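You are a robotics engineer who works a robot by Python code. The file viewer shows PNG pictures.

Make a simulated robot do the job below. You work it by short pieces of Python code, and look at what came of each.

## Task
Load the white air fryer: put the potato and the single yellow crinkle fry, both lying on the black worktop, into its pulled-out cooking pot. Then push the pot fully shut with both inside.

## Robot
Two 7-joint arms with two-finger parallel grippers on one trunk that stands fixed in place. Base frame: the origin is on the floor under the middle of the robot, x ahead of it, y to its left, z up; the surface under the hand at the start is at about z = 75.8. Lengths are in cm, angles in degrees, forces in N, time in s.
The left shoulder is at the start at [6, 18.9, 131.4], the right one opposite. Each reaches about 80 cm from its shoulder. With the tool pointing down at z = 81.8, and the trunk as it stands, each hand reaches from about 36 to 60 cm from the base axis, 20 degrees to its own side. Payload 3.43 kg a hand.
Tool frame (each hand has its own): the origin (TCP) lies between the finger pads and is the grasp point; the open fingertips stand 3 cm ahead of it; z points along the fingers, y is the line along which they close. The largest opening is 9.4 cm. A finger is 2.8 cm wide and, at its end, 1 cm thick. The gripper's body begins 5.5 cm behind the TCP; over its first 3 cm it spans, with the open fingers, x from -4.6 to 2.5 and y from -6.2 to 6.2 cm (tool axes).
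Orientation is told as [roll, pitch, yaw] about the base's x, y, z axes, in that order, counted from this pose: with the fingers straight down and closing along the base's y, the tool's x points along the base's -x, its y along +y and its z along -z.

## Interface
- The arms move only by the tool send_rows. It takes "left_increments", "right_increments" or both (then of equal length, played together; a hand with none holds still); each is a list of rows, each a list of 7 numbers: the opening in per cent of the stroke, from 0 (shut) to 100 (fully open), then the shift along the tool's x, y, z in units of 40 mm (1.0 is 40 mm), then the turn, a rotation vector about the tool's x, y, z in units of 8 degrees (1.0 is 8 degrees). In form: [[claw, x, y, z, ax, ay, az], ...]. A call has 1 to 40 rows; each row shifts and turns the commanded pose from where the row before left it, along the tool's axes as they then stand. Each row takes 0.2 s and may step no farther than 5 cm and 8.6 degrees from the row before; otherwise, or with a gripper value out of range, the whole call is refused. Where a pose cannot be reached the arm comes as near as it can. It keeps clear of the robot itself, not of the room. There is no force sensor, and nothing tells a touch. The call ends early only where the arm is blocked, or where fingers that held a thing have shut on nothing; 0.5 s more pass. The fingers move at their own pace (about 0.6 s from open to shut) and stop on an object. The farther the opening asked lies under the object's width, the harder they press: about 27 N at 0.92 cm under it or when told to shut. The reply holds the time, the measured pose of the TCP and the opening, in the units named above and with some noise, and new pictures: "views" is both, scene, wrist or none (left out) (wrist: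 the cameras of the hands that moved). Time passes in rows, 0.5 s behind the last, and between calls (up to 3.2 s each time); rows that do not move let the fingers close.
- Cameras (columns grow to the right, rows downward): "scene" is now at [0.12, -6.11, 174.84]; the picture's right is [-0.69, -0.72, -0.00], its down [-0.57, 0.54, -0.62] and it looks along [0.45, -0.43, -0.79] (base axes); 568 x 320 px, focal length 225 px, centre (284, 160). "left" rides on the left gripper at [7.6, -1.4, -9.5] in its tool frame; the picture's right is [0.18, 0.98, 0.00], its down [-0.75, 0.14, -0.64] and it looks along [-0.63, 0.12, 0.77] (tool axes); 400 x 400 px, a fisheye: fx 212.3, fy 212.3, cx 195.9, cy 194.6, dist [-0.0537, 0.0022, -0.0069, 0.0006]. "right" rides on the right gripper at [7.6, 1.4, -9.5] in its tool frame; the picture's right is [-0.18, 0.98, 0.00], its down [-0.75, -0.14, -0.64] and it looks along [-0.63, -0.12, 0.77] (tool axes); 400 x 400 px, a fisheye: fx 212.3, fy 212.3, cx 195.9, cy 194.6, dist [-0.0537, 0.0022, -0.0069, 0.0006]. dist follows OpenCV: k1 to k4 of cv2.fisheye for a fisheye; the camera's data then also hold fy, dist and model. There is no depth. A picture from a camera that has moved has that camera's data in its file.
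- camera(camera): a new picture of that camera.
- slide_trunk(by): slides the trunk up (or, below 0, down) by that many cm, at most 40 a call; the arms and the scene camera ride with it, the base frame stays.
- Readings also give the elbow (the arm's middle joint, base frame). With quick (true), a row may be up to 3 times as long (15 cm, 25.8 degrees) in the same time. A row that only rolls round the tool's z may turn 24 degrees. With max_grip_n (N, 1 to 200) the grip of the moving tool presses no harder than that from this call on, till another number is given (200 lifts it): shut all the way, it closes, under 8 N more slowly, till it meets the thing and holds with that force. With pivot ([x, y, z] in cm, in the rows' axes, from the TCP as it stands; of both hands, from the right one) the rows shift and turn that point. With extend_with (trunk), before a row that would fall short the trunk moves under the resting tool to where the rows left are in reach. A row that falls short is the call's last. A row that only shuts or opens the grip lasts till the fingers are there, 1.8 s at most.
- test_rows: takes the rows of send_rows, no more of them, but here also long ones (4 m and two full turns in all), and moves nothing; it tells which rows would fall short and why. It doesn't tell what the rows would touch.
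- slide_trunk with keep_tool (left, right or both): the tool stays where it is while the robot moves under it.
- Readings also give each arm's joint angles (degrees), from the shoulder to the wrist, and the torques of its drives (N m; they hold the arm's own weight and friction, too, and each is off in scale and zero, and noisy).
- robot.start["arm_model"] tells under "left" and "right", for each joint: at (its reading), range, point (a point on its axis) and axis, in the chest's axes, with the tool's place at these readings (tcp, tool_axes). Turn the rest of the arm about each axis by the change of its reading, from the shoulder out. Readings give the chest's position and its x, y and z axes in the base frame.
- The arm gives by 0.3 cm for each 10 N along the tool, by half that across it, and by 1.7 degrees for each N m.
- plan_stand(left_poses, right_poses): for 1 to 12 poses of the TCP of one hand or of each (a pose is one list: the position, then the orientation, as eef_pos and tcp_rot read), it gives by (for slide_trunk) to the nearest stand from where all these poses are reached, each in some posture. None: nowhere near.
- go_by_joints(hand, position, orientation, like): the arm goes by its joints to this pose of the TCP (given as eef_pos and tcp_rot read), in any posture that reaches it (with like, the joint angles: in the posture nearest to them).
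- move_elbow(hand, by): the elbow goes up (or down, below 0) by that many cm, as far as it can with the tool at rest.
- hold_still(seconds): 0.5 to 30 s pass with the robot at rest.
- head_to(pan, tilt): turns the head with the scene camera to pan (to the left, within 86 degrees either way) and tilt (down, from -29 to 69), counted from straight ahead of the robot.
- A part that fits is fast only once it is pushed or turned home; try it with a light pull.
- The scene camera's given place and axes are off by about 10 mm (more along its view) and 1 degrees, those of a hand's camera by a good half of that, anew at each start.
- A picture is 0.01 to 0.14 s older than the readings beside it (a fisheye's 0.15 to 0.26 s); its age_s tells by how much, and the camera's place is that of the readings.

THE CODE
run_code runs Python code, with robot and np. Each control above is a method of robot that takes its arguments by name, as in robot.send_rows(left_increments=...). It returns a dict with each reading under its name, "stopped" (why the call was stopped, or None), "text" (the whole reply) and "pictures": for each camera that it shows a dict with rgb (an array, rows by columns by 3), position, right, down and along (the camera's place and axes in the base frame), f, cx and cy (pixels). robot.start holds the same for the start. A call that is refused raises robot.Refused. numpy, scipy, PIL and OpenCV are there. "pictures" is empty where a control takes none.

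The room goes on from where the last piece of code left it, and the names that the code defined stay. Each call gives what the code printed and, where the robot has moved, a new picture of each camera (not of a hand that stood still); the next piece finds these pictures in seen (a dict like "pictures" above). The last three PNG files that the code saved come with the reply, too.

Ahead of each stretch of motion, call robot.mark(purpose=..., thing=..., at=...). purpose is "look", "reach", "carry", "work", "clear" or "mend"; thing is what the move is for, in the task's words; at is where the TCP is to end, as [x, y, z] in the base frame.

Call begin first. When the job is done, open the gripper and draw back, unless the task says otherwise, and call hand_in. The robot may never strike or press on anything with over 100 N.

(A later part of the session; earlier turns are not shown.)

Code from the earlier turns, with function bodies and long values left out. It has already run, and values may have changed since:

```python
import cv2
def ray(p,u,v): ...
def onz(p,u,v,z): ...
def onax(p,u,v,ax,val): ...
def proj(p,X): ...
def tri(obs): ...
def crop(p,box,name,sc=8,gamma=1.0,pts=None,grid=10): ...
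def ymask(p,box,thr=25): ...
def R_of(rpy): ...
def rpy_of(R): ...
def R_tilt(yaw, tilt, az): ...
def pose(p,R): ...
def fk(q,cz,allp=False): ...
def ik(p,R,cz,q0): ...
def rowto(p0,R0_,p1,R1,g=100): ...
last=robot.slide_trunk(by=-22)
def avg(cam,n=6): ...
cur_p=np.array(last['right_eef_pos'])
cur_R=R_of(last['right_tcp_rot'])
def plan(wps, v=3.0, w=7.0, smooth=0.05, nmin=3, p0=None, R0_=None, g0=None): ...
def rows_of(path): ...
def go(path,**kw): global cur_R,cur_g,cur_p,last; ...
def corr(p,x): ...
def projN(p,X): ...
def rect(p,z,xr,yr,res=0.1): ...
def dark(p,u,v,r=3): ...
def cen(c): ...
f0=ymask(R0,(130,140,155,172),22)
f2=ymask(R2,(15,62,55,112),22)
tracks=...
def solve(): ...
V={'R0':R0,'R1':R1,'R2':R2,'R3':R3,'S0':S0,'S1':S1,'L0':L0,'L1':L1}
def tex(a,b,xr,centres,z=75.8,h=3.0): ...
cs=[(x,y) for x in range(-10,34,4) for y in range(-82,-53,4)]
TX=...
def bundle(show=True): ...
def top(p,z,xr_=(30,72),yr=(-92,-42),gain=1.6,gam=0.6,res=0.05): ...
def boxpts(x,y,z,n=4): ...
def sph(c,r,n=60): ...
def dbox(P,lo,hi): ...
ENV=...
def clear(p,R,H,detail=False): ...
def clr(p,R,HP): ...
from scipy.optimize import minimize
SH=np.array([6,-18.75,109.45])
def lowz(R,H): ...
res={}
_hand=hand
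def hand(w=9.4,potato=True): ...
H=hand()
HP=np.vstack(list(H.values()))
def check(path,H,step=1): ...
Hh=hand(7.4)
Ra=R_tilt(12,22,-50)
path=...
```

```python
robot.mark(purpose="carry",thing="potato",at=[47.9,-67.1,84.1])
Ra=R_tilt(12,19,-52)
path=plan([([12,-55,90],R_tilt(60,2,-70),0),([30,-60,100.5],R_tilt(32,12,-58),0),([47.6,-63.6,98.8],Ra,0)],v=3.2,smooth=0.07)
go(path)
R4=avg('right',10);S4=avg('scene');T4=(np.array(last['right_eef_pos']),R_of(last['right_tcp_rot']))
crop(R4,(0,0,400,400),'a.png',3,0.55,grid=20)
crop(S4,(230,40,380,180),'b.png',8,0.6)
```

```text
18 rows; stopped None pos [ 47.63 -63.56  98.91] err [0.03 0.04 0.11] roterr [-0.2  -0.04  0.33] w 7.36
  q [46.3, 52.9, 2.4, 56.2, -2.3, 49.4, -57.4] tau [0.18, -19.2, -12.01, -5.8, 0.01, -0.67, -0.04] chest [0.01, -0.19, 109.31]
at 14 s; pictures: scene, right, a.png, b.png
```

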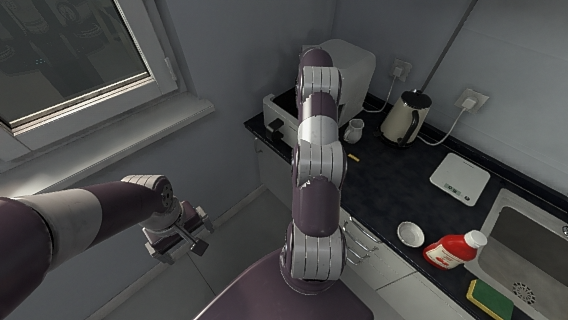

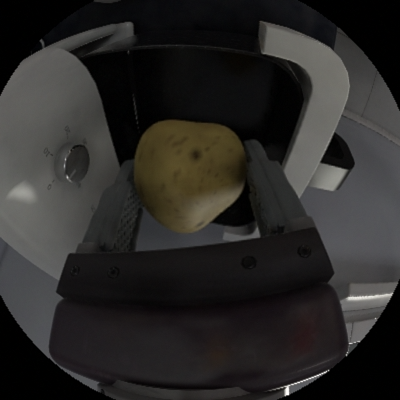

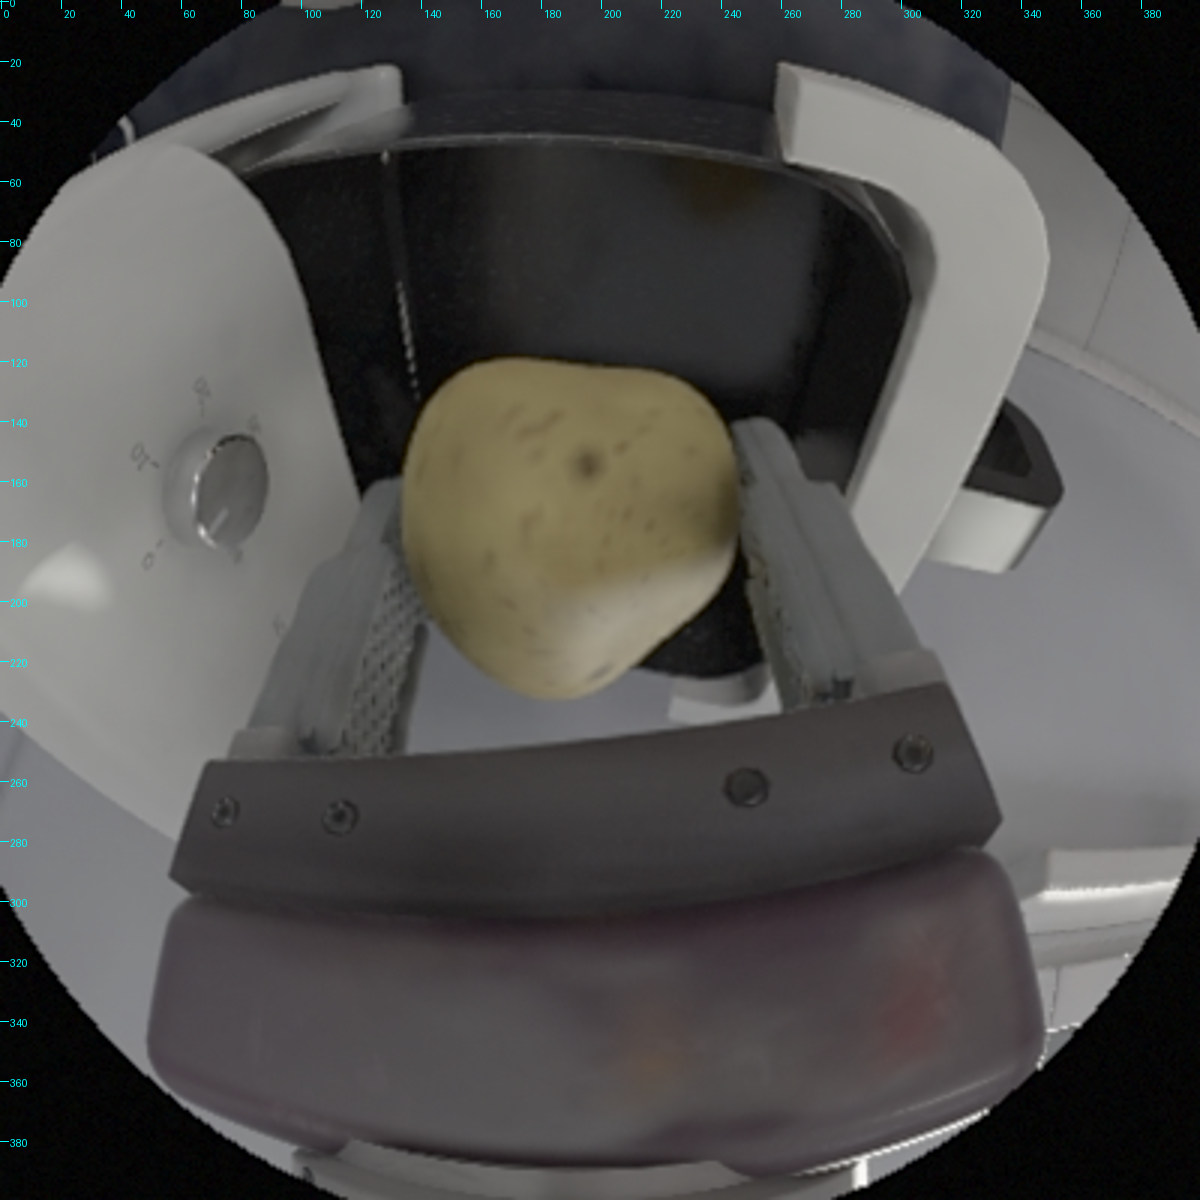

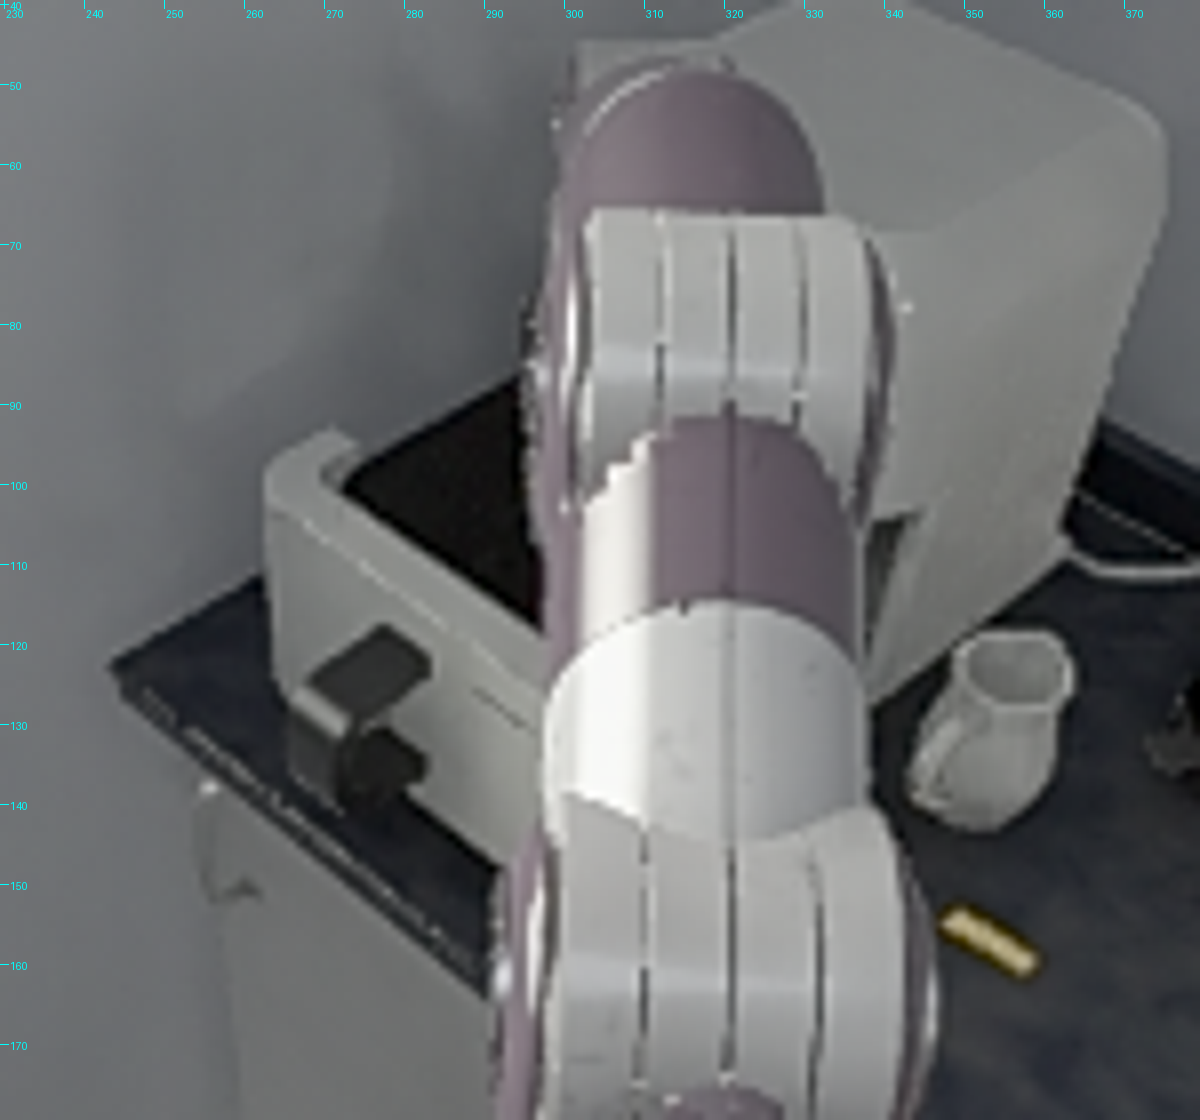

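```python
V['R4']=R4;V['S4']=S4
tracks['fnt'].append(('R4',(266,22)));tracks['fnt_in'].append(('R4',(263,53.3)));tracks['fft'].append(('R4',(222.5,239.5)))
tracks['knob2'].append(('R4',(75,163)))
tracks['fry'].append(('S4',cen(ymask(S4,(343,148,364,166),22))))
tracks['corner'].append(('S4',(242.8,122.4)));tracks['h_root_far'].append(('S4',(277.5,117.2)))
tracks['body_in']=[('R4',(133.5,34.5)),('S1',(330,126.3)),('S0',(322.8,154))]
xr,xs_,xl,W,PX=bundle()
top(W['R4'],92.2).save('a.png');top(W['R4'],79,gain=4).save('b.png')
print('knob',onax(W['R4'],77,163,0,47.6))
print('floor line',[onz(W['R4'],133,97,z) for z in (78,79,80)],[onz(W['R4'],137,122,z) for z in (78,79,80)],[onz(W['S1'],310.5,109,z) for z in (78,79,80)],[onz(W['S0'],306,139,z) for z in (78,79,80)])
print('near rim',[onz(W['R4'],190,45,z) for z in (90,91,92)],[onz(W['S1'],320,115.3,z) for z in (90,91,92)],[onz(W['R0'],174,243,z) for z in (90,91,92)])
print('face edge',[onz(W['R4'],113,140,z) for z in (92,92.5,93)],[onz(W['S1'],312,95.3,z) for z in (92,92.5,93)])
```

```text
R [-0.02 -0.27 -0.08 -0.47  1.2   0.03] S [-1.07  0.04 -0.17 -0.08  1.1  -0.39] L [ 0.09  0.13  0.06 -0.25  0.22 -0.21] z 75.76 0.17 rms 0.49
A [  9.07 -56.25  80.42] [0.08 0.07 0.19] [0.5, 0.1, 0.1]
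B [ 11.46 -51.83  80.51] [0.09 0.08 0.18] [0.1, 0.1, 0.0]
fry [ 23.28 -71.16  76.18] [0.3  0.21 0.43] [0.2, 0.1, 0.2]
fnb [ 38.12 -60.83  78.47] [0.22 0.12 0.21] [0.4, 0.2, 0.5, 0.4, 0.5]
fnt [ 38.14 -60.91  92.12] [0.11 0.08 0.24] [0.4, 0.1, 0.2, 0.1]
fnt_in [ 40.44 -60.87  92.67] [0.13 0.08 0.25] [0.2, 0.3, 0.3, 0.0]
fft [ 64.97 -60.75  92.63] [0.36 0.14 0.25] [0.3, 0.3, 0.1, 0.1]
h_root_far [ 53.06 -53.58  90.41] [0.61 0.61 0.76] [0.1, 0.1, 0.0, 0.1]
h_root_near [ 50.1  -54.07  89.63] [0.58 0.64 0.8 ] [0.2, 0.2, 0.1]
corner [ 74.58 -49.82  75.23] [0.71 0.55 0.7 ] [0.2, 0.1, 0.0, 0.1, 0.2]
logo [ 45.16 -54.25  89.41] [0.52 0.65 0.81] [0.3, 0.2, 0.1]
knob1 [ 56.03 -72.67  98.99] [1.09 1.32 1.22] [0.0, 0.0]
knob2 [ 47.46 -72.92  98.55] [0.59 0.72 0.52] [0.5, 0.5, 0.2]
body_b [ 38.96 -79.1   76.46] [1.03 1.94 2.22] [0.2, 0.1]
body_t [ 37.83 -78.39  93.44] [0.8  1.52 1.41] [0.0, 0.0]
body_in [ 41.36 -78.    78.08] [0.2  0.52 0.85] [0.5, 1.3, 1.0]
knob [ 47.6  -72.86  98.4 ]
floor line [array([ 52.65, -79.48,  78.  ]), array([ 52.13, -78.85,  79.  ]), array([ 51.61, -78.22,  80.  ])] [array([ 57.87, -79.5 ,  78.  ]), array([ 57.17, -78.87,  79.  ]), array([ 56.46, -78.24,  80.  ])] [array([ 56.47, -80.  ,  78.  ]), array([ 55.72, -79.  ,  79.  ]), array([ 54.98, -78.01,  80.  ])] [array([ 56.2 , -79.56,  78.  ]), array([ 55.62, -78.79,  79.  ]), array([ 55.05, -78.02,  80.  ])]
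near rim [array([ 41.06, -66.27,  90.  ]), array([ 40.86, -65.98,  91.  ]), array([ 40.67, -65.7 ,  92.  ])] [array([ 42.07, -67.92,  90.  ]), array([ 41.42, -66.92,  91.  ]), array([ 40.76, -65.93,  92.  ])] [array([ 42.81, -66.21,  90.  ]), array([ 41.51, -65.83,  91.  ]), array([ 40.21, -65.44,  92.  ])]
face edge [array([ 50.57, -74.08,  92.  ]), array([ 50.12, -73.64,  92.5 ]), array([ 49.68, -73.21,  93.  ])] [array([ 51.9 , -73.56,  92.  ]), array([ 51.48, -73.  ,  92.5 ]), array([ 51.06, -72.44,  93.  ])]
at 14 s; pictures: a.png, b.png
```

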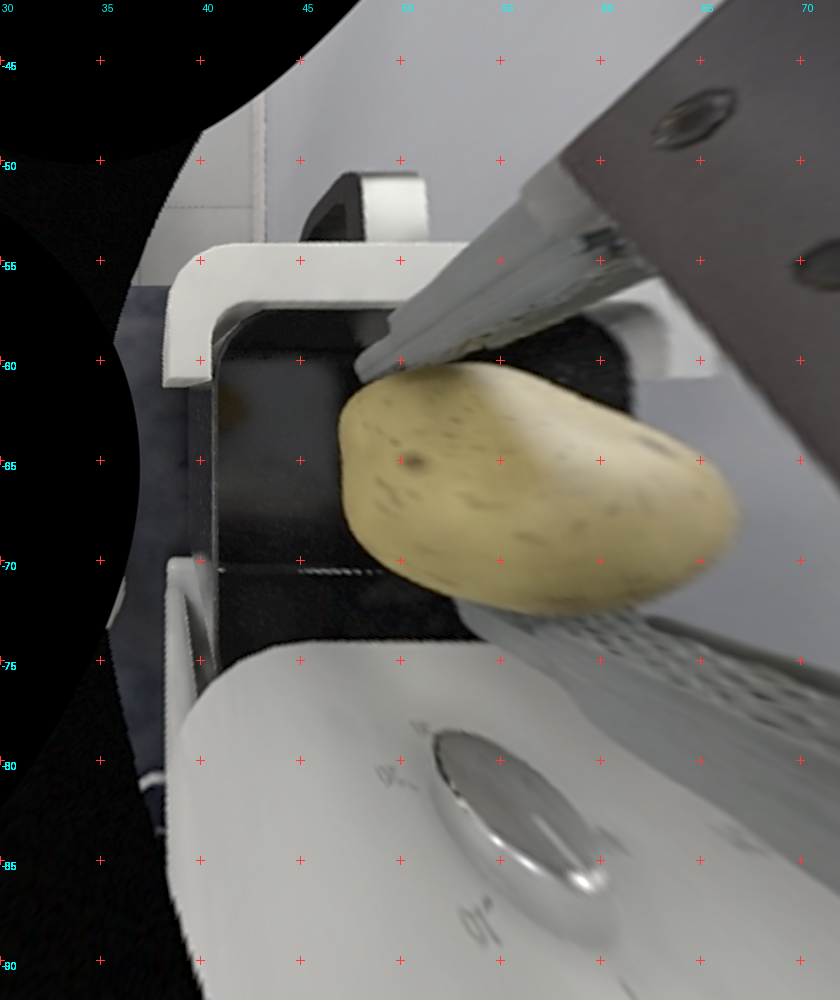

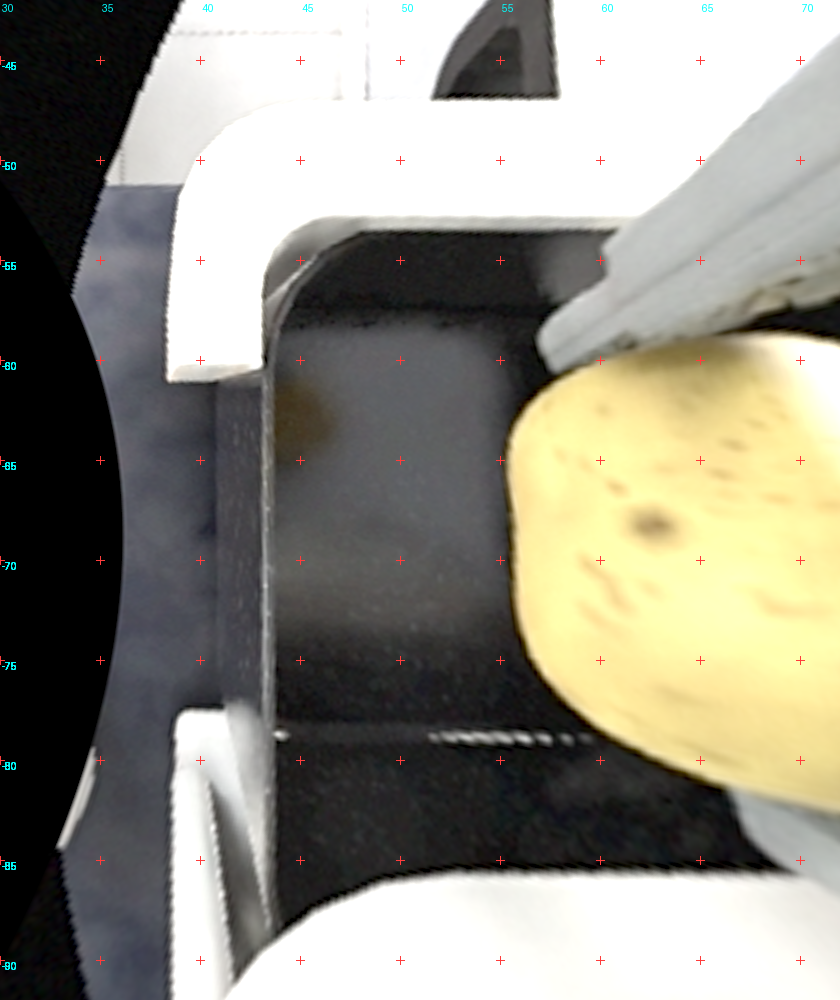

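```python
ENV.update({'front':((38.1,-57.5,78),(65.1,-54,92.5)),'near':((40.4,-80,78),(41.2,-57,92.2)),'nearwing':((38.1,-61.0,78),(40.6,-57,92.5)),'face':((39,-100,92.4),(65,-73.3,107))})
for yaw in (6,9,12):
    def mk(x):
        R=R_tilt(yaw,x[2],x[3]);return np.array([x[0],x[1],79.35-lowz(R,H)]),R
    def f(x):
        p,R=mk(x);wr=np.linalg.norm(p-20.5*R[:,2]-SH)
        return -clr(p,R,HP)+5*max(0,wr-58.2)+0.03*abs(x[2])
    r=min((minimize(f,x0,method='Nelder-Mead',options=dict(maxfev=600)) for x0 in ([48,-67,17,-46],[47,-67,17,-60])),key=lambda r:r.fun);x=r.x
    p,R=mk(x);res[yaw]=(p,R)
    print(yaw,x,p[2].round(2),((H['pot']@R.T)[:,2].min()+p[2]).round(1),clear(p,R,H,True))
Rp=R_tilt(8,16,-50);pp=np.array([47.4,-67.0,84.05])
path=plan([([47.5,-65.8,92],R_tilt(10,17,-50),0),(pp+[0,0.1,2],Rp,0),(pp,Rp,0)],v=1.8,smooth=0.05)
check(path,Hh);print(clear(pp,Rp,H,True))
```

```text
6 [ 46.81 -67.37  16.34 -65.15] 84.17 79.9 [(('wrist', 'near'), 1.4), (('stalk', 'near'), 1.4), (('cam', 'nearwing'), 1.4), (('body', 'near'), 1.6)]
9 [ 46.79 -67.18  16.45 -70.61] 84.19 79.9 [(('stalk', 'near'), 1.5), (('cam', 'nearwing'), 1.5), (('pot', 'near'), 1.5), (('body', 'near'), 1.6)]
12 [ 46.9  -67.26  17.59 -75.44] 84.25 79.9 [(('cam', 'near'), 1.6), (('fing', 'front'), 1.6), (('pot', 'near'), 1.6), (('body', 'near'), 1.6)]
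0 [ 47.6 -63.8  98.3] 0 [ 47.  55.   2.  55.  -2.  50. -57.] 0.0 [(('fing', 'k1'), 2.7), (('fing', 'front'), 2.9)]
1 [ 47.6 -64.1  97.2] 0 [ 47.  56.   2.  54.  -2.  49. -57.] 0.0 [(('fing', 'k1'), 2.6), (('fing', 'front'), 2.7)]
2 [ 47.6 -64.6  95.6] 0 [ 47.  59.   2.  52.  -2.  49. -58.] 0.0 [(('fing', 'k1'), 2.1), (('pot', 'near'), 2.6)]
3 [ 47.5 -65.2  94. ] 0 [ 48.  61.   2.  50.  -1.  49. -58.] 0.0 [(('fing', 'k1'), 2.1), (('pot', 'near'), 2.4)]
4 [ 47.5 -65.7  92.4] 0 [ 48.  64.   1.  48.  -1.  49. -58.] 0.0 [(('fing', 'k1'), 1.9), (('fing', 'face'), 2.4)]
5 [ 47.5 -66.   90.7] 0 [ 48.  67.   1.  46.  -1.  49. -58.] 0.0 [(('fing', 'k1'), 1.8), (('fing', 'face'), 2.1)]
6 [ 47.5 -66.3  89.1] 0 [ 49.  70.   1.  44.  -0.  49. -57.] 0.0 [(('fing', 'k1'), 2.0), (('fing', 'face'), 2.2)]
7 [ 47.4 -66.6  87.4] 0 [ 49.  73.   0.  41.  -0.  49. -57.] 0.0 [(('body', 'near'), 2.0), (('pot', 'near'), 2.3)]
8 [ 47.4 -66.9  85.7] 0 [ 49.  76.  -0.  39.  -0.  49. -57.] 0.0 [(('body', 'near'), 1.7), (('cam', 'nearwing'), 2.0)]
9 [ 47.4 -67.   84.6] 0 [ 49.  78.  -0.  38.  -0.  49. -57.] 0.0 [(('body', 'near'), 1.5), (('stalk', 'near'), 1.6)]
10 [ 47.4 -67.   84. ] 0 [ 49.  79.  -1.  37.  -0.  49. -57.] 0.0 [(('stalk', 'near'), 1.1), (('wrist', 'near'), 1.2)]
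max step 1.6890975575208553 0.7002247454666898
every row is in reach
[(('stalk', 'near'), 1.1), (('wrist', 'near'), 1.2), (('body', 'near'), 1.4), (('fing', 'face'), 1.6)]
at 14 s; pictures: scene
```

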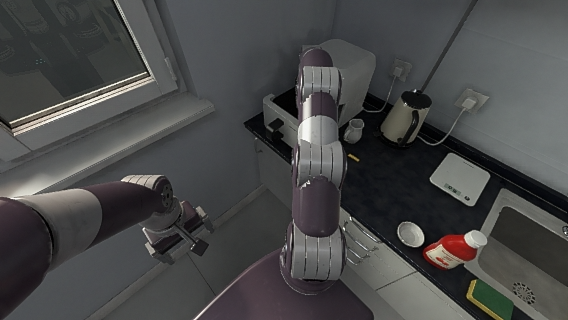

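```python
Rp=R_tilt(9,16.3,-60);pp=np.array([47.3,-67.15,84.0])
path=plan([([47.5,-65.7,92],R_tilt(10,17,-56),0),(pp+[0,0.1,2],Rp,0),(pp,Rp,0)],v=1.8,smooth=0.05)
print(clear(pp,Rp,H,True))
robot.mark(purpose="carry",thing="potato",at=pp.tolist())
go(path)
R5=avg('right',8);T5=(np.array(last['right_eef_pos']),R_of(last['right_tcp_rot']))
crop(R5,(0,0,400,400),'a.png',3,0.55,grid=20)
```

```text
[(('stalk', 'near'), 1.1), (('wrist', 'near'), 1.4), (('cam', 'near'), 1.5), (('body', 'near'), 1.6)]
11 rows; stopped None pos [ 47.45 -67.09  84.16] err [0.15 0.06 0.16] roterr [-0.16  0.15  0.11] w 7.36
  q [48.1, 77.6, 0.5, 37.8, -4.7, 48.1, -54.6] tau [0.16, -20.52, -12.55, -5.81, -0.06, -0.46, -0.05] chest [0.02, -0.2, 109.31]
at 17 s; pictures: scene, right, a.png
```

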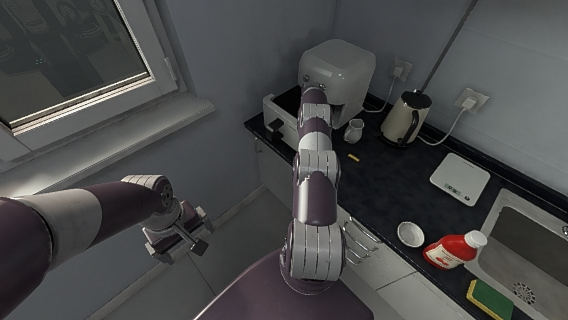

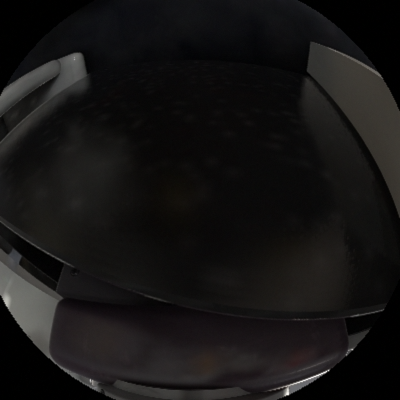

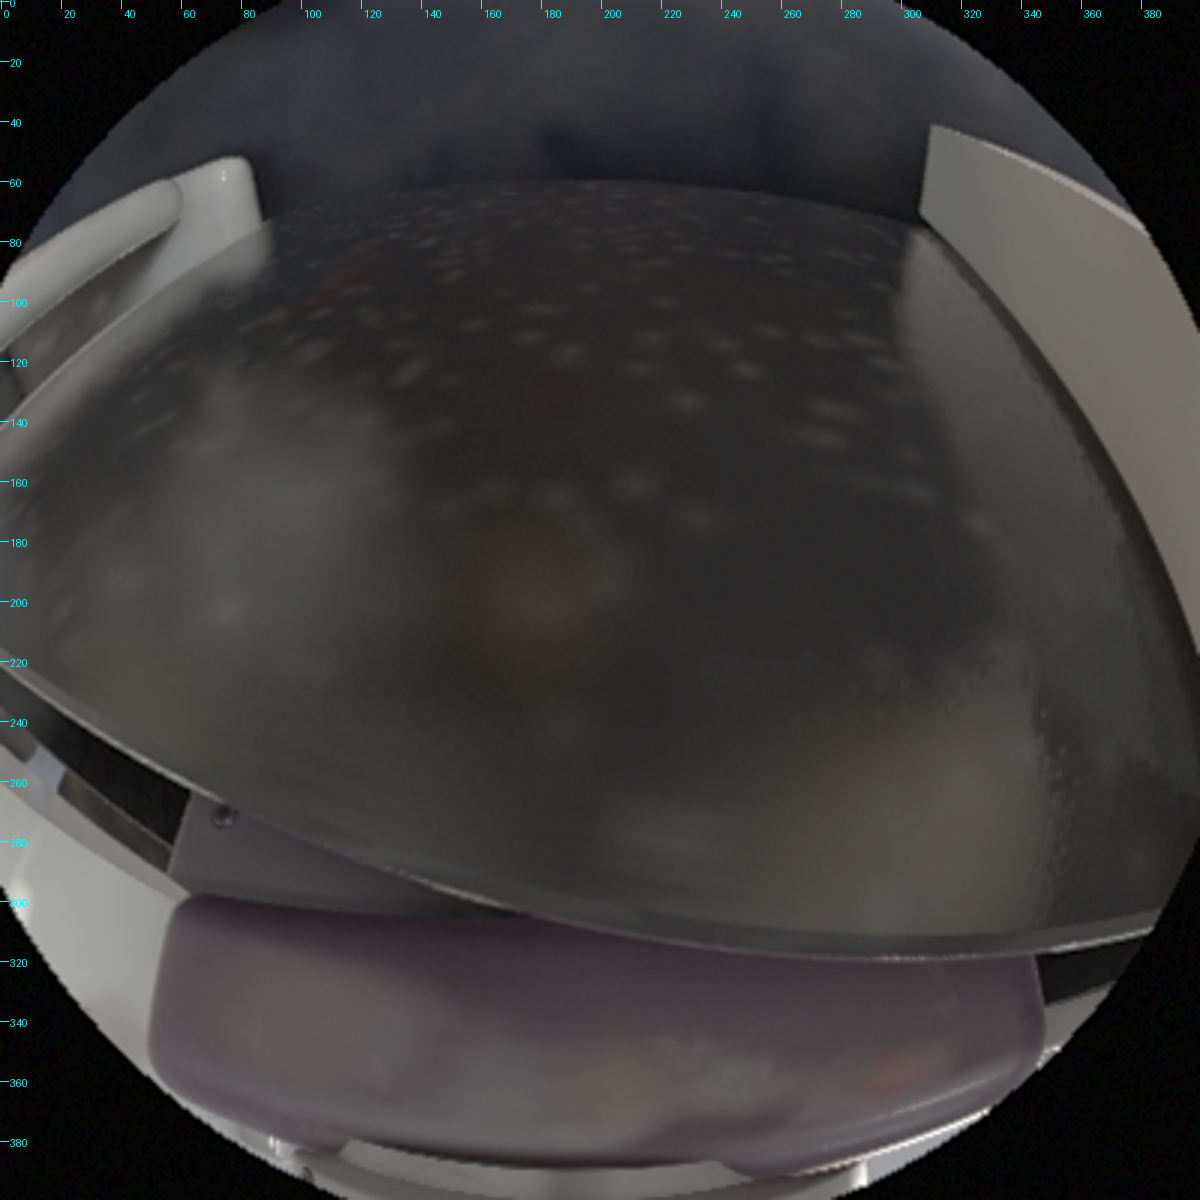

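```python
w5=corr(R5,xr)
print([onax(w5,u,v,0,40.8) for u,v in [(40,250),(150,296),(280,318),(370,312)]])
print([onax(w5,u,v,0,40.6) for u,v in [(120,65),(200,59.5),(290,70)]], proj(w5,PX['fnb']))
rel=[(cur_p,cur_R,84.),(cur_p,cur_R,100.)]
path=rel+plan([(pp+[-0.1,1.3,5],Rp,100),([47.2,-64.6,93],R_tilt(9,16.5,-58),80),([46.0,-63.6,98],R_tilt(9,17,-56),55)],v=2.4,g0=100)
check(path,hand(9.4,False))
```

```text
[array([ 40.8 , -67.59,  91.53]), array([ 40.8 , -65.49,  91.5 ]), array([ 40.8 , -63.88,  91.5 ]), array([ 40.8 , -62.27,  91.51])]
[array([ 40.6 , -72.26,  80.61]), array([ 40.6 , -67.29,  80.45]), array([ 40.6 , -62.37,  80.16])] [312.15  36.64]
0 [ 47.3 -67.2  84. ] 84 [ 48.  79.  -0.  36.  -4.  49. -55.] 0.0 [(('stalk', 'near'), 1.1), (('wrist', 'near'), 1.4)]
1 [ 47.3 -67.2  84. ] 100 [ 48.  79.  -0.  36.  -4.  49. -55.] 0.0 [(('stalk', 'near'), 1.1), (('wrist', 'near'), 1.4)]
2 [ 47.3 -67.   84.7] 100 [ 48.  77.   0.  38.  -4.  49. -55.] 0.0 [(('fing', 'front'), 1.6), (('cam', 'nearwing'), 1.6)]
3 [ 47.3 -66.6  86. ] 100 [ 48.  74.   1.  40.  -4.  48. -55.] 0.0 [(('fing', 'front'), 1.2), (('fing', 'face'), 1.7)]
4 [ 47.2 -66.1  88. ] 100 [ 48.  70.   2.  44.  -5.  48. -54.] 0.0 [(('fing', 'front'), 1.1), (('fing', 'k1'), 1.6)]
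5 [ 47.2 -65.5  90. ] 95 [ 47.  66.   2.  47.  -4.  49. -54.] 0.0 [(('fing', 'front'), 0.9), (('fing', 'k1'), 1.6)]
6 [ 47.2 -64.9  92. ] 85 [ 47.  63.   3.  49.  -4.  49. -54.] 0.0 [(('fing', 'front'), 0.7), (('fing', 'k1'), 1.8)]
7 [ 46.9 -64.4  94. ] 75 [ 47.  59.   3.  52.  -4.  49. -54.] 0.0 [(('fing', 'front'), 0.7), (('fing', 'k1'), 1.9)]
8 [ 46.5 -64.   96. ] 65 [ 47.  56.   3.  55.  -4.  50. -54.] 0.0 [(('fing', 'front'), 1.3), (('fing', 'k1'), 1.8)]
9 [ 46.2 -63.7  97.3] 58 [ 47.  54.   3.  56.  -3.  50. -54.] 0.0 [(('fing', 'front'), 1.4), (('fing', 'k1'), 2.1)]
10 [ 46.  -63.6  98. ] 55 [ 47.  53.   3.  57.  -3.  50. -55.] 0.0 [(('fing', 'front'), 1.7), (('fing', 'k1'), 2.0)]
max step 2.0851450566612404 0.30534037317690926
every row is in reach
at 17 s; pictures: scene
```

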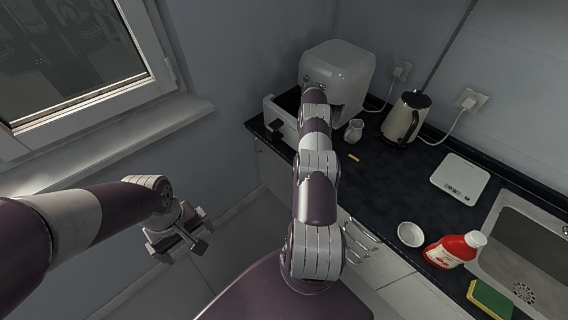

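```python
robot.mark(purpose="clear",thing="potato",at=[46,-64,98])
path=rel+plan([(pp+[-0.1,1.1,5.5],Rp,100),([47.2,-65.0,93.3],R_tilt(9,16.5,-58),80),([46.0,-64.0,98],R_tilt(9,17,-56),55)],v=2.4,g0=100)
go(path)
R6=avg('right',8);S6=avg('scene');T6=(np.array(last['right_eef_pos']),R_of(last['right_tcp_rot']))
crop(R6,(0,0,400,400),'a.png',3,0.55,grid=20)
```

```text
11 rows; stopped None pos [ 46.12 -63.84  98.04] err [0.12 0.16 0.04] roterr [ 0.03  0.31 -0.06] w 5.32
  q [47.3, 52.8, 3.7, 55.8, -3.6, 50.9, -54.4] tau [-0.07, -17.18, -11.3, -5.45, -0.05, -0.38, -0.02] chest [-0.01, -0.16, 109.31]
at 21 s; pictures: scene, right, a.png
```

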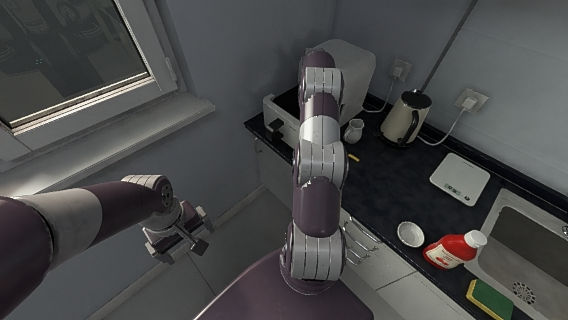

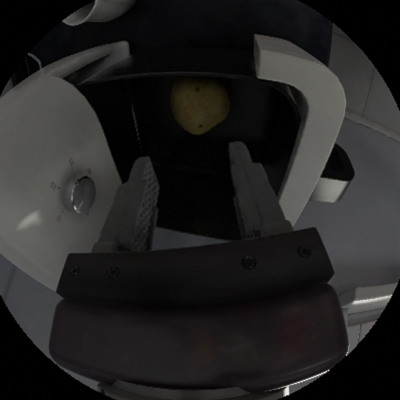

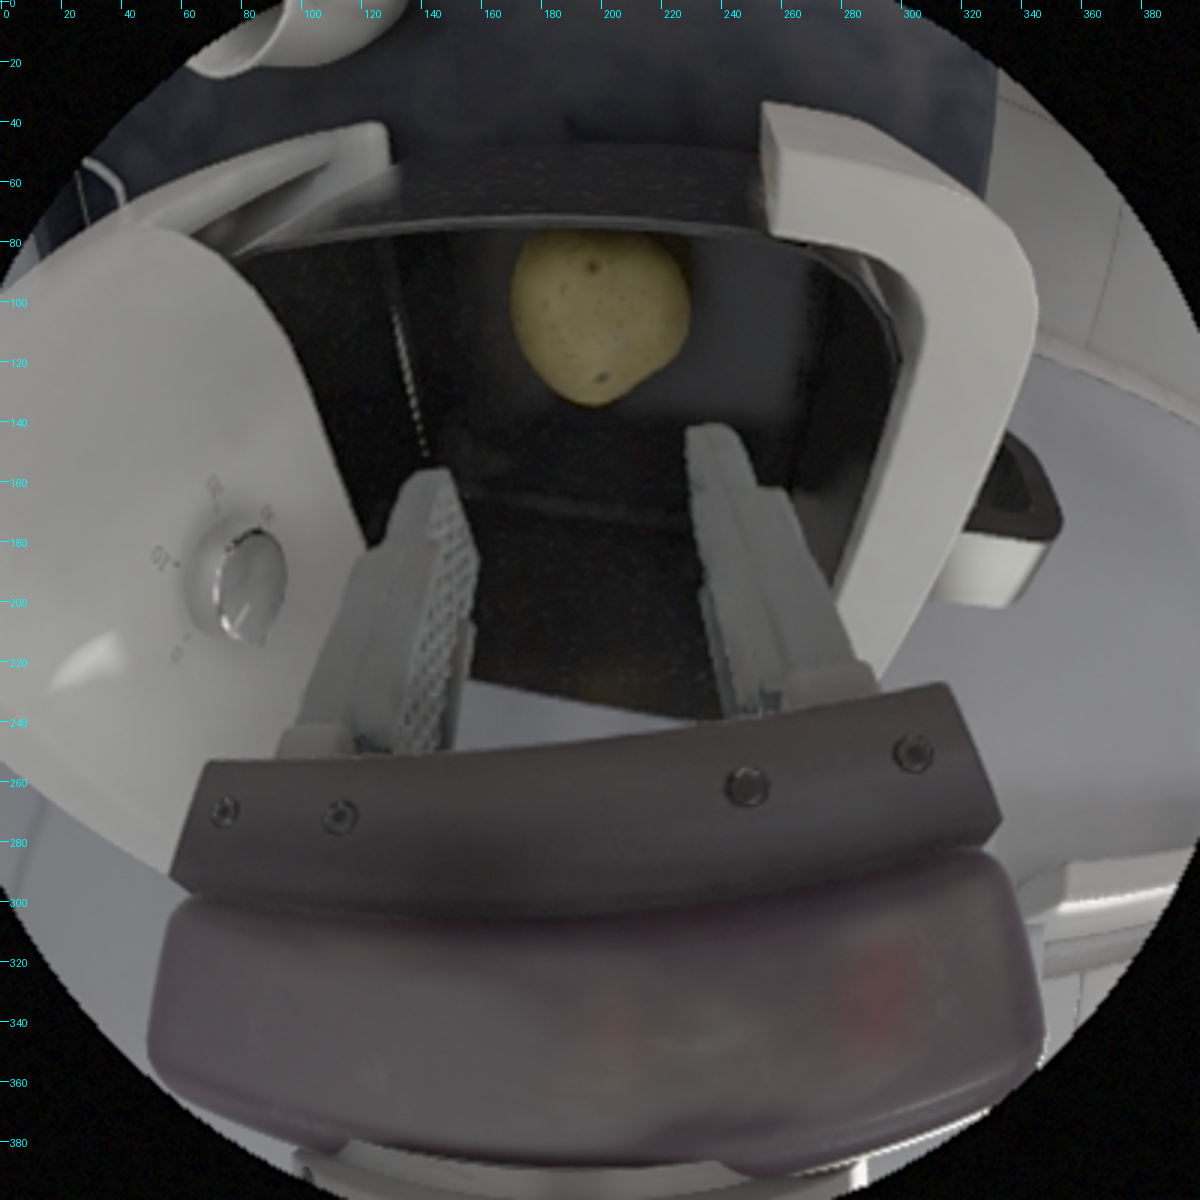

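```python
w6=corr(R6,xr)
a=dark(R6,197,88);b=dark(R6,200,125.3)
for z in (83,83.5,84,84.5): print(z,onz(w6,*a,z),onz(w6,*b,z),np.linalg.norm(onz(w6,*a,z)-onz(w6,*b,z)).round(2))
print(np.linalg.norm(PX['A']-PX['B']))
print('potato',[onz(w6,u,v,82.2) for u,v in [(170,100),(229.5,100),(197,134.5)]])
print('far floor edge',onax(w6,200,171,0,62.0),'far rim',onz(w6,195,234.5,91.5),'wing',onz(w6,259,78,92.5))
f4=ymask(S4,(343,148,364,166),22)
for k,c in (('R0',f0),('R2',f2),('S4',f4)):
    Q=np.array([onz(W[k],u,v,76.35) for u,v in c[::2]]);print(k,cv2.minAreaRect(Q[:,:2].astype(np.float32)))
print('jug rim near',tri([(w6,72,25),(W['S4'],350.5,119.5)]),'jug base',onz(W['S4'],352,143,76),'handle',tri([(W['R0'],143,193),(W['S4'],343.3,137)]))
ENV['near']=((40.5,-80,78),(41.3,-57,91.6));ENV['potato']=((42,-72,78),(51.3,-64,85.3))
Hf=hand(3.5,False);Hf['fry']=boxpts((-2.7,2.7),(-.6,.6),(2.1,3.3),3);HPf=np.vstack(list(Hf.values()))
for gap in (0.5,2.0):
  for yaw in (0,20,40,60,90,130,-180):
    def mk(x):
        R=R_tilt(yaw,x[2],x[3]);return np.array([x[0],x[1],79.35+gap-(HPf@R.T)[:,2].min()]),R
    def f(x):
        p,R=mk(x);wr=np.linalg.norm(p-20.5*R[:,2]-SH)
        return -clr(p,R,HPf)+5*max(0,wr-58.4)+0.02*abs(x[2])
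    r=min((minimize(f,x0,method='Nelder-Mead',options=dict(maxfev=400)) for x0 in ([55,-66,28,-40],[55,-69,35,-60],[47,-62,8,-46])),key=lambda r:r.fun);x=r.x
    p,R=mk(x);q,e=ik(p,R,109.39,np.array([46,77,0,41,0,36,np.clip(-yaw-46.,-170,170)]))
    print(gap,yaw,x,p[2].round(1),clear(p,R,Hf,True)[:3],q.round(0),round(e,2))
```

```text
83 [ 45.61 -67.02  83.  ] [ 50.82 -66.78  83.  ] 5.21
83.5 [ 45.41 -66.91  83.5 ] [ 50.51 -66.67  83.5 ] 5.1
84 [ 45.22 -66.79  84.  ] [ 50.2  -66.55  84.  ] 4.99
84.5 [ 45.03 -66.67  84.5 ] [ 49.89 -66.44  84.5 ] 4.87
5.02125569176148
potato [array([ 47.69, -70.79,  82.2 ]), array([ 47.15, -63.33,  82.2 ]), array([ 52.81, -67.46,  82.2 ])]
far floor edge [ 62.   -67.76  79.79] far rim [ 63.07 -65.95  91.5 ] wing [ 40.72 -60.77  92.5 ]
R0 ((23.348541259765625, -71.13797760009766), (5.456913471221924, 1.6252621412277222), 3.336167335510254)
R2 ((23.316884994506836, -71.10124206542969), (5.4848527908325195, 1.5449281930923462), 3.760699987411499)
S4 ((23.131919860839844, -71.0302963256836), (5.3987250328063965, 2.162496566772461), 5.392675876617432)
jug rim near (array([ 34.06, -80.75,  85.41]), [0.3384235348171433, 0.33842353481714]) jug base [ 28.57 -77.89  76.  ] handle (array([ 30.99, -72.19,  82.02]), [0.14206120402495015, 0.142061204024967])
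0.5 0 [ 55.97 -68.41  38.98 -50.62] 84.1 [(('cam', 'near'), 0.9), (('wrist', 'front'), 0.9), (('cam', 'potato'), 0.9)] [ 43.  83.   1.  34. -11.  24. -35.] 0.0
0.5 20 [ 55.91 -67.52  36.08 -47.83] 84.1 [(('body', 'front'), 0.5), (('cam', 'near'), 0.5), (('bump', 'front'), 0.6)] [ 43.  83.  -1.  35.  -6.  27. -59.] 0.0
0.5 40 [ -53.47  -55.2   -50.35 -655.99] 84.0 [(('body', 'mug'), 75.6), (('wrist', 'mug'), 75.6), (('bump', 'mug'), 75.7)] [ 128.   55.   64.    3.  -60.   17. -105.] 23.05
0.5 60 [ 55.25 -66.8   32.42 -47.37] 84.0 [(('fing', 'potato'), -0.2), (('bump', 'front'), -0.2), (('wrist', 'front'), 1.0)] [  44.   83.   -1.   35.   -4.   31. -101.] 0.0
0.5 90 [ 45.01 -61.69  -0.3  -70.07] 83.2 [(('bump', 'front'), -0.4), (('fry', 'potato'), -0.4), (('body', 'nearwing'), -0.4)] [  48.   79.  -12.   57.    0.   54. -138.] 1.73
0.5 130 [-33.27 -62.46   6.71 -58.33] 83.4 [(('cam', 'mug'), 55.6), (('body', 'mug'), 56.8), (('stalk', 'mug'), 57.2)] [ 128.   74.  -12.   72. -163.  -39.  -90.] 9.32
0.5 -180 [ 54.86 -66.61  31.3  -36.83] 84.0 [(('body', 'front'), 1.1), (('fing', 'potato'), 1.1), (('bump', 'potato'), 1.1)] [ 46.  82.  -1.  35.   9.  33. 128.] 0.0
2.0 0 [ 56.7  -68.61  40.66 -48.88] 85.6 [(('fry', 'far'), 1.5), (('cam', 'near'), 1.5), (('body', 'front'), 1.5)] [ 43.  82.   0.  34.  -9.  23. -36.] 0.0
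2.0 20 [ 56.96 -68.54  41.05 -46.73] 85.6 [(('cam', 'near'), 1.2), (('fry', 'far'), 1.2), (('body', 'front'), 1.2)] [ 44.  82.  -0.  35.  -5.  22. -59.] 0.0
2.0 40 [ 54.7  -66.42  29.55 -39.92] 85.4 [(('bump', 'front'), 0.4), (('fing', 'potato'), 0.4), (('cam', 'near'), 0.5)] [ 45.  81.  -2.  36.   4.  36. -88.] 0.0
2.0 60 [ 55.44 -68.42  36.85 -52.74] 85.6 [(('fing', 'potato'), 0.7), (('bump', 'front'), 0.7), (('cam', 'k1'), 1.1)] [ 43.  82.  -0.  35. -12.  28. -95.] 0.0
2.0 90 [ 55.01 -67.91  36.82 -63.91] 85.6 [(('fing', 'potato'), 0.5), (('cam', 'k1'), 0.5), (('bump', 'front'), 0.5)] [  41.   81.    2.   33.  -26.   33. -113.] 0.0
2.0 130 [ 54.73 -66.21  29.83 -39.39] 85.6 [(('cam', 'k2'), 0.1), (('fing', 'potato'), 0.1), (('bump', 'front'), 0.1)] [  44.   84.  -12.   45.   -1.   33. -171.] 1.59
2.0 -180 [ 55.42 -66.96  34.14 -29.55] 85.6 [(('bump', 'potato'), 2.0), (('fing', 'potato'), 2.0), (('body', 'front'), 2.0)] [ 47.  81.  -0.  35.  18.  33. 120.] 0.0
at 21 s; pictures: none, as the robot has not moved
```

```python
ENV['potato']=((43.3,-70.9,78),(52.3,-63.3,84.9));ENV['mug']=((27,-85,75),(35.5,-76,86));ENV['mughandle']=((30,-77,77),(32,-72,85))
Rf=R_tilt(3.5,5,3.5)
pf=np.array([23.3,-71.1,76.3])-2.65*Rf[:,2]
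print(pf,clear(pf,Rf,hand(3.8,False),True))
path=plan([([33,-64.5,97.5],R_tilt(6,10,-45),42),(pf-10*Rf[:,2]+[0,1,0],Rf,40),(pf-5*Rf[:,2],Rf,40)],v=3.2,smooth=0.07)
Hq=np.vstack(list(hand(5.3,False).values()))
cl=[round(clr(p,R,Hq),1) for p,R,g in path];print(cl)
if min(cl)>1.5:
    robot.mark(purpose="reach",thing="crinkle fry",at=pf.tolist())
    go(path)
    R7=avg('right',8);T7=(np.array(last['right_eef_pos']),R_of(last['right_tcp_rot']))
    crop(R7,(0,0,400,400),'a.png',3,0.6,grid=20)
```

```text
[ 23.07 -71.11  78.94] [(('body', 'mug'), 1.4), (('bump', 'mug'), 1.6), (('bump', 'mughandle'), 2.6), (('fing', 'mug'), 2.7)]
[np.float64(3.3), np.float64(1.8), np.float64(1.5), np.float64(1.7), np.float64(3.0), np.float64(5.2), np.float64(6.9), np.float64(5.4), np.float64(4.4), np.float64(3.3), np.float64(3.1), np.float64(2.8), np.float64(2.6)]
at 21 s; pictures: none, as the robot has not moved
```

```python
path=plan([([33,-65,99.3],R_tilt(6,10,-45),42),(pf-10*Rf[:,2]+[0,1,0],Rf,40),(pf-5*Rf[:,2],Rf,40)],v=3.2,smooth=0.07)
cl=[round(float(clr(p,R,Hq)),1) for p,R,g in path];print(cl)
if min(cl)>1.5:
    robot.mark(purpose="reach",thing="crinkle fry",at=pf.tolist())
    go(path)
    R7=avg('right',8);T7=(np.array(last['right_eef_pos']),R_of(last['right_tcp_rot']))
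    crop(R7,(0,0,400,400),'a.png',3,0.6,grid=20)
```

```text
[3.4, 2.2, 2.4, 3.0, 4.1, 5.7, 6.7, 6.1, 4.6, 3.3, 3.1, 2.8, 2.6]
13 rows; stopped None pos [ 22.54 -71.05  84.03] err [-0.09  0.09  0.11] roterr [-0.09 -0.11  0.49] w 3.75
  q [74.2, 63.4, 8.8, 54.7, 6.3, 52.0, -81.9] tau [-0.26, -17.82, -10.87, -4.37, 0.05, -0.15, 0.0] chest [0.07, -0.23, 109.34]
at 24 s; pictures: scene, right, a.png
```

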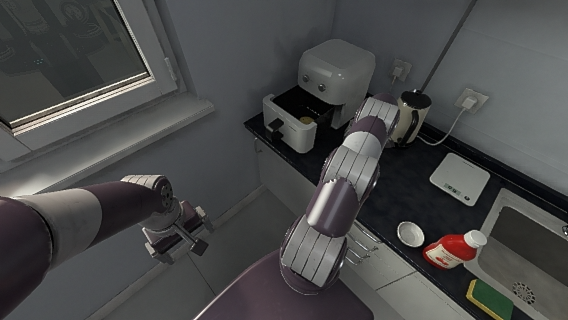

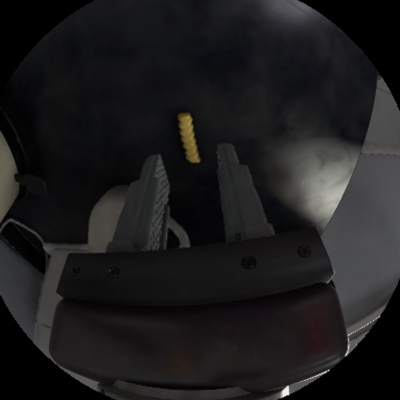

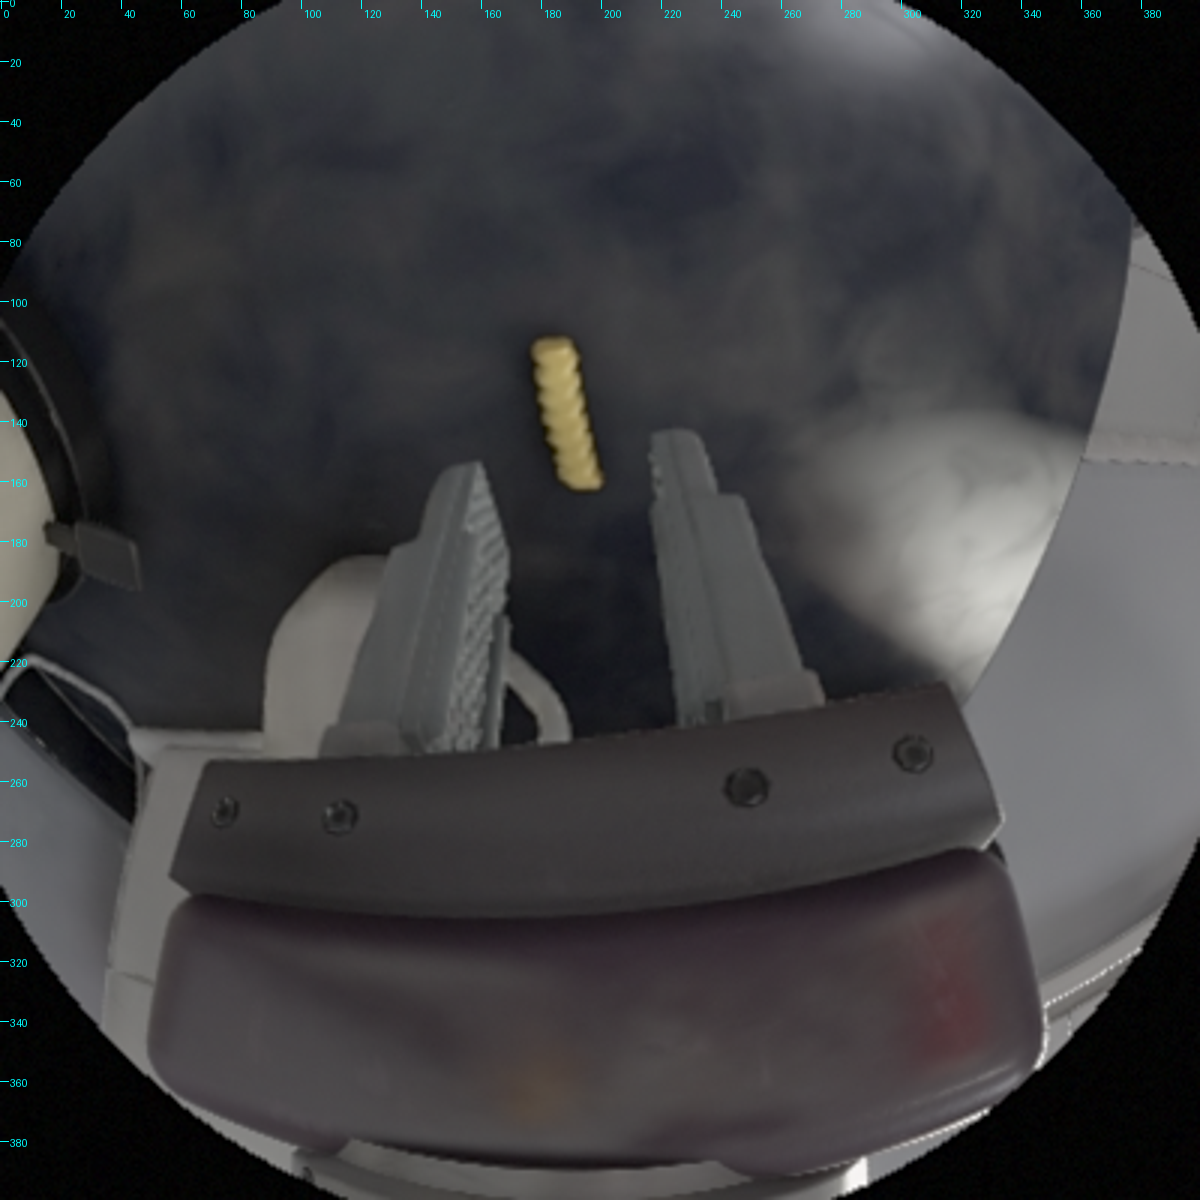

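```python
f7=ymask(R7,(168,104,208,170),22);V['R7']=R7
tracks['fry'].append(('R7',cen(f7)))
for a in ('R0','R1','R2'):
    t=tex(a,'R7',xr,cs);print(a,len(t));TX+=t[::max(1,len(t)//8)]
xr,xs_,xl,W,PX=bundle(False);print(PX['fry'])
Q=np.array([onz(W['R7'],u,v,76.3) for u,v in f7[::2]]);print(cv2.minAreaRect(Q[:,:2].astype(np.float32)))
```

```text
R0 5
R1 1
R2 2
R [ 0.02 -0.3  -0.19 -0.54  1.14  0.06] S [-0.91 -0.05 -0.13 -0.1   1.06 -0.41] L [ 0.07  0.13  0.05 -0.25  0.18 -0.22] z 75.68 0.15 rms 0.51
[ 23.31 -71.33  76.07]
((23.369050979614258, -71.33502197265625), (5.423612594604492, 1.346889615058899), 3.242678642272949)
at 24 s; pictures: none, as the robot has not moved
```

```python
pf=np.array([23.15,-71.35,78.82])
robot.mark(purpose="reach",thing="crinkle fry",at=pf.tolist())
path=plan([(pf,Rf,32)],v=1.6)
path+=[(pf,Rf,0.)]
go(path,max_grip_n=8)
R8=avg('right',6);T8=(np.array(last['right_eef_pos']),R_of(last['right_tcp_rot']))
crop(R8,(100,90,290,280),'a.png',5,0.6,grid=20)
```

```text
7 rows; stopped None pos [ 23.37 -71.32  79.15] err [0.22 0.03 0.33] roterr [ 0.4  -0.08 -0.16] w 0.97
  q [73.5, 71.7, 8.1, 48.6, 6.4, 50.7, -80.9] tau [-0.12, -17.8, -10.7, -4.29, 0.13, -0.07, -0.02] chest [0.07, -0.22, 109.34]
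at 27 s; pictures: scene, right, a.png
```

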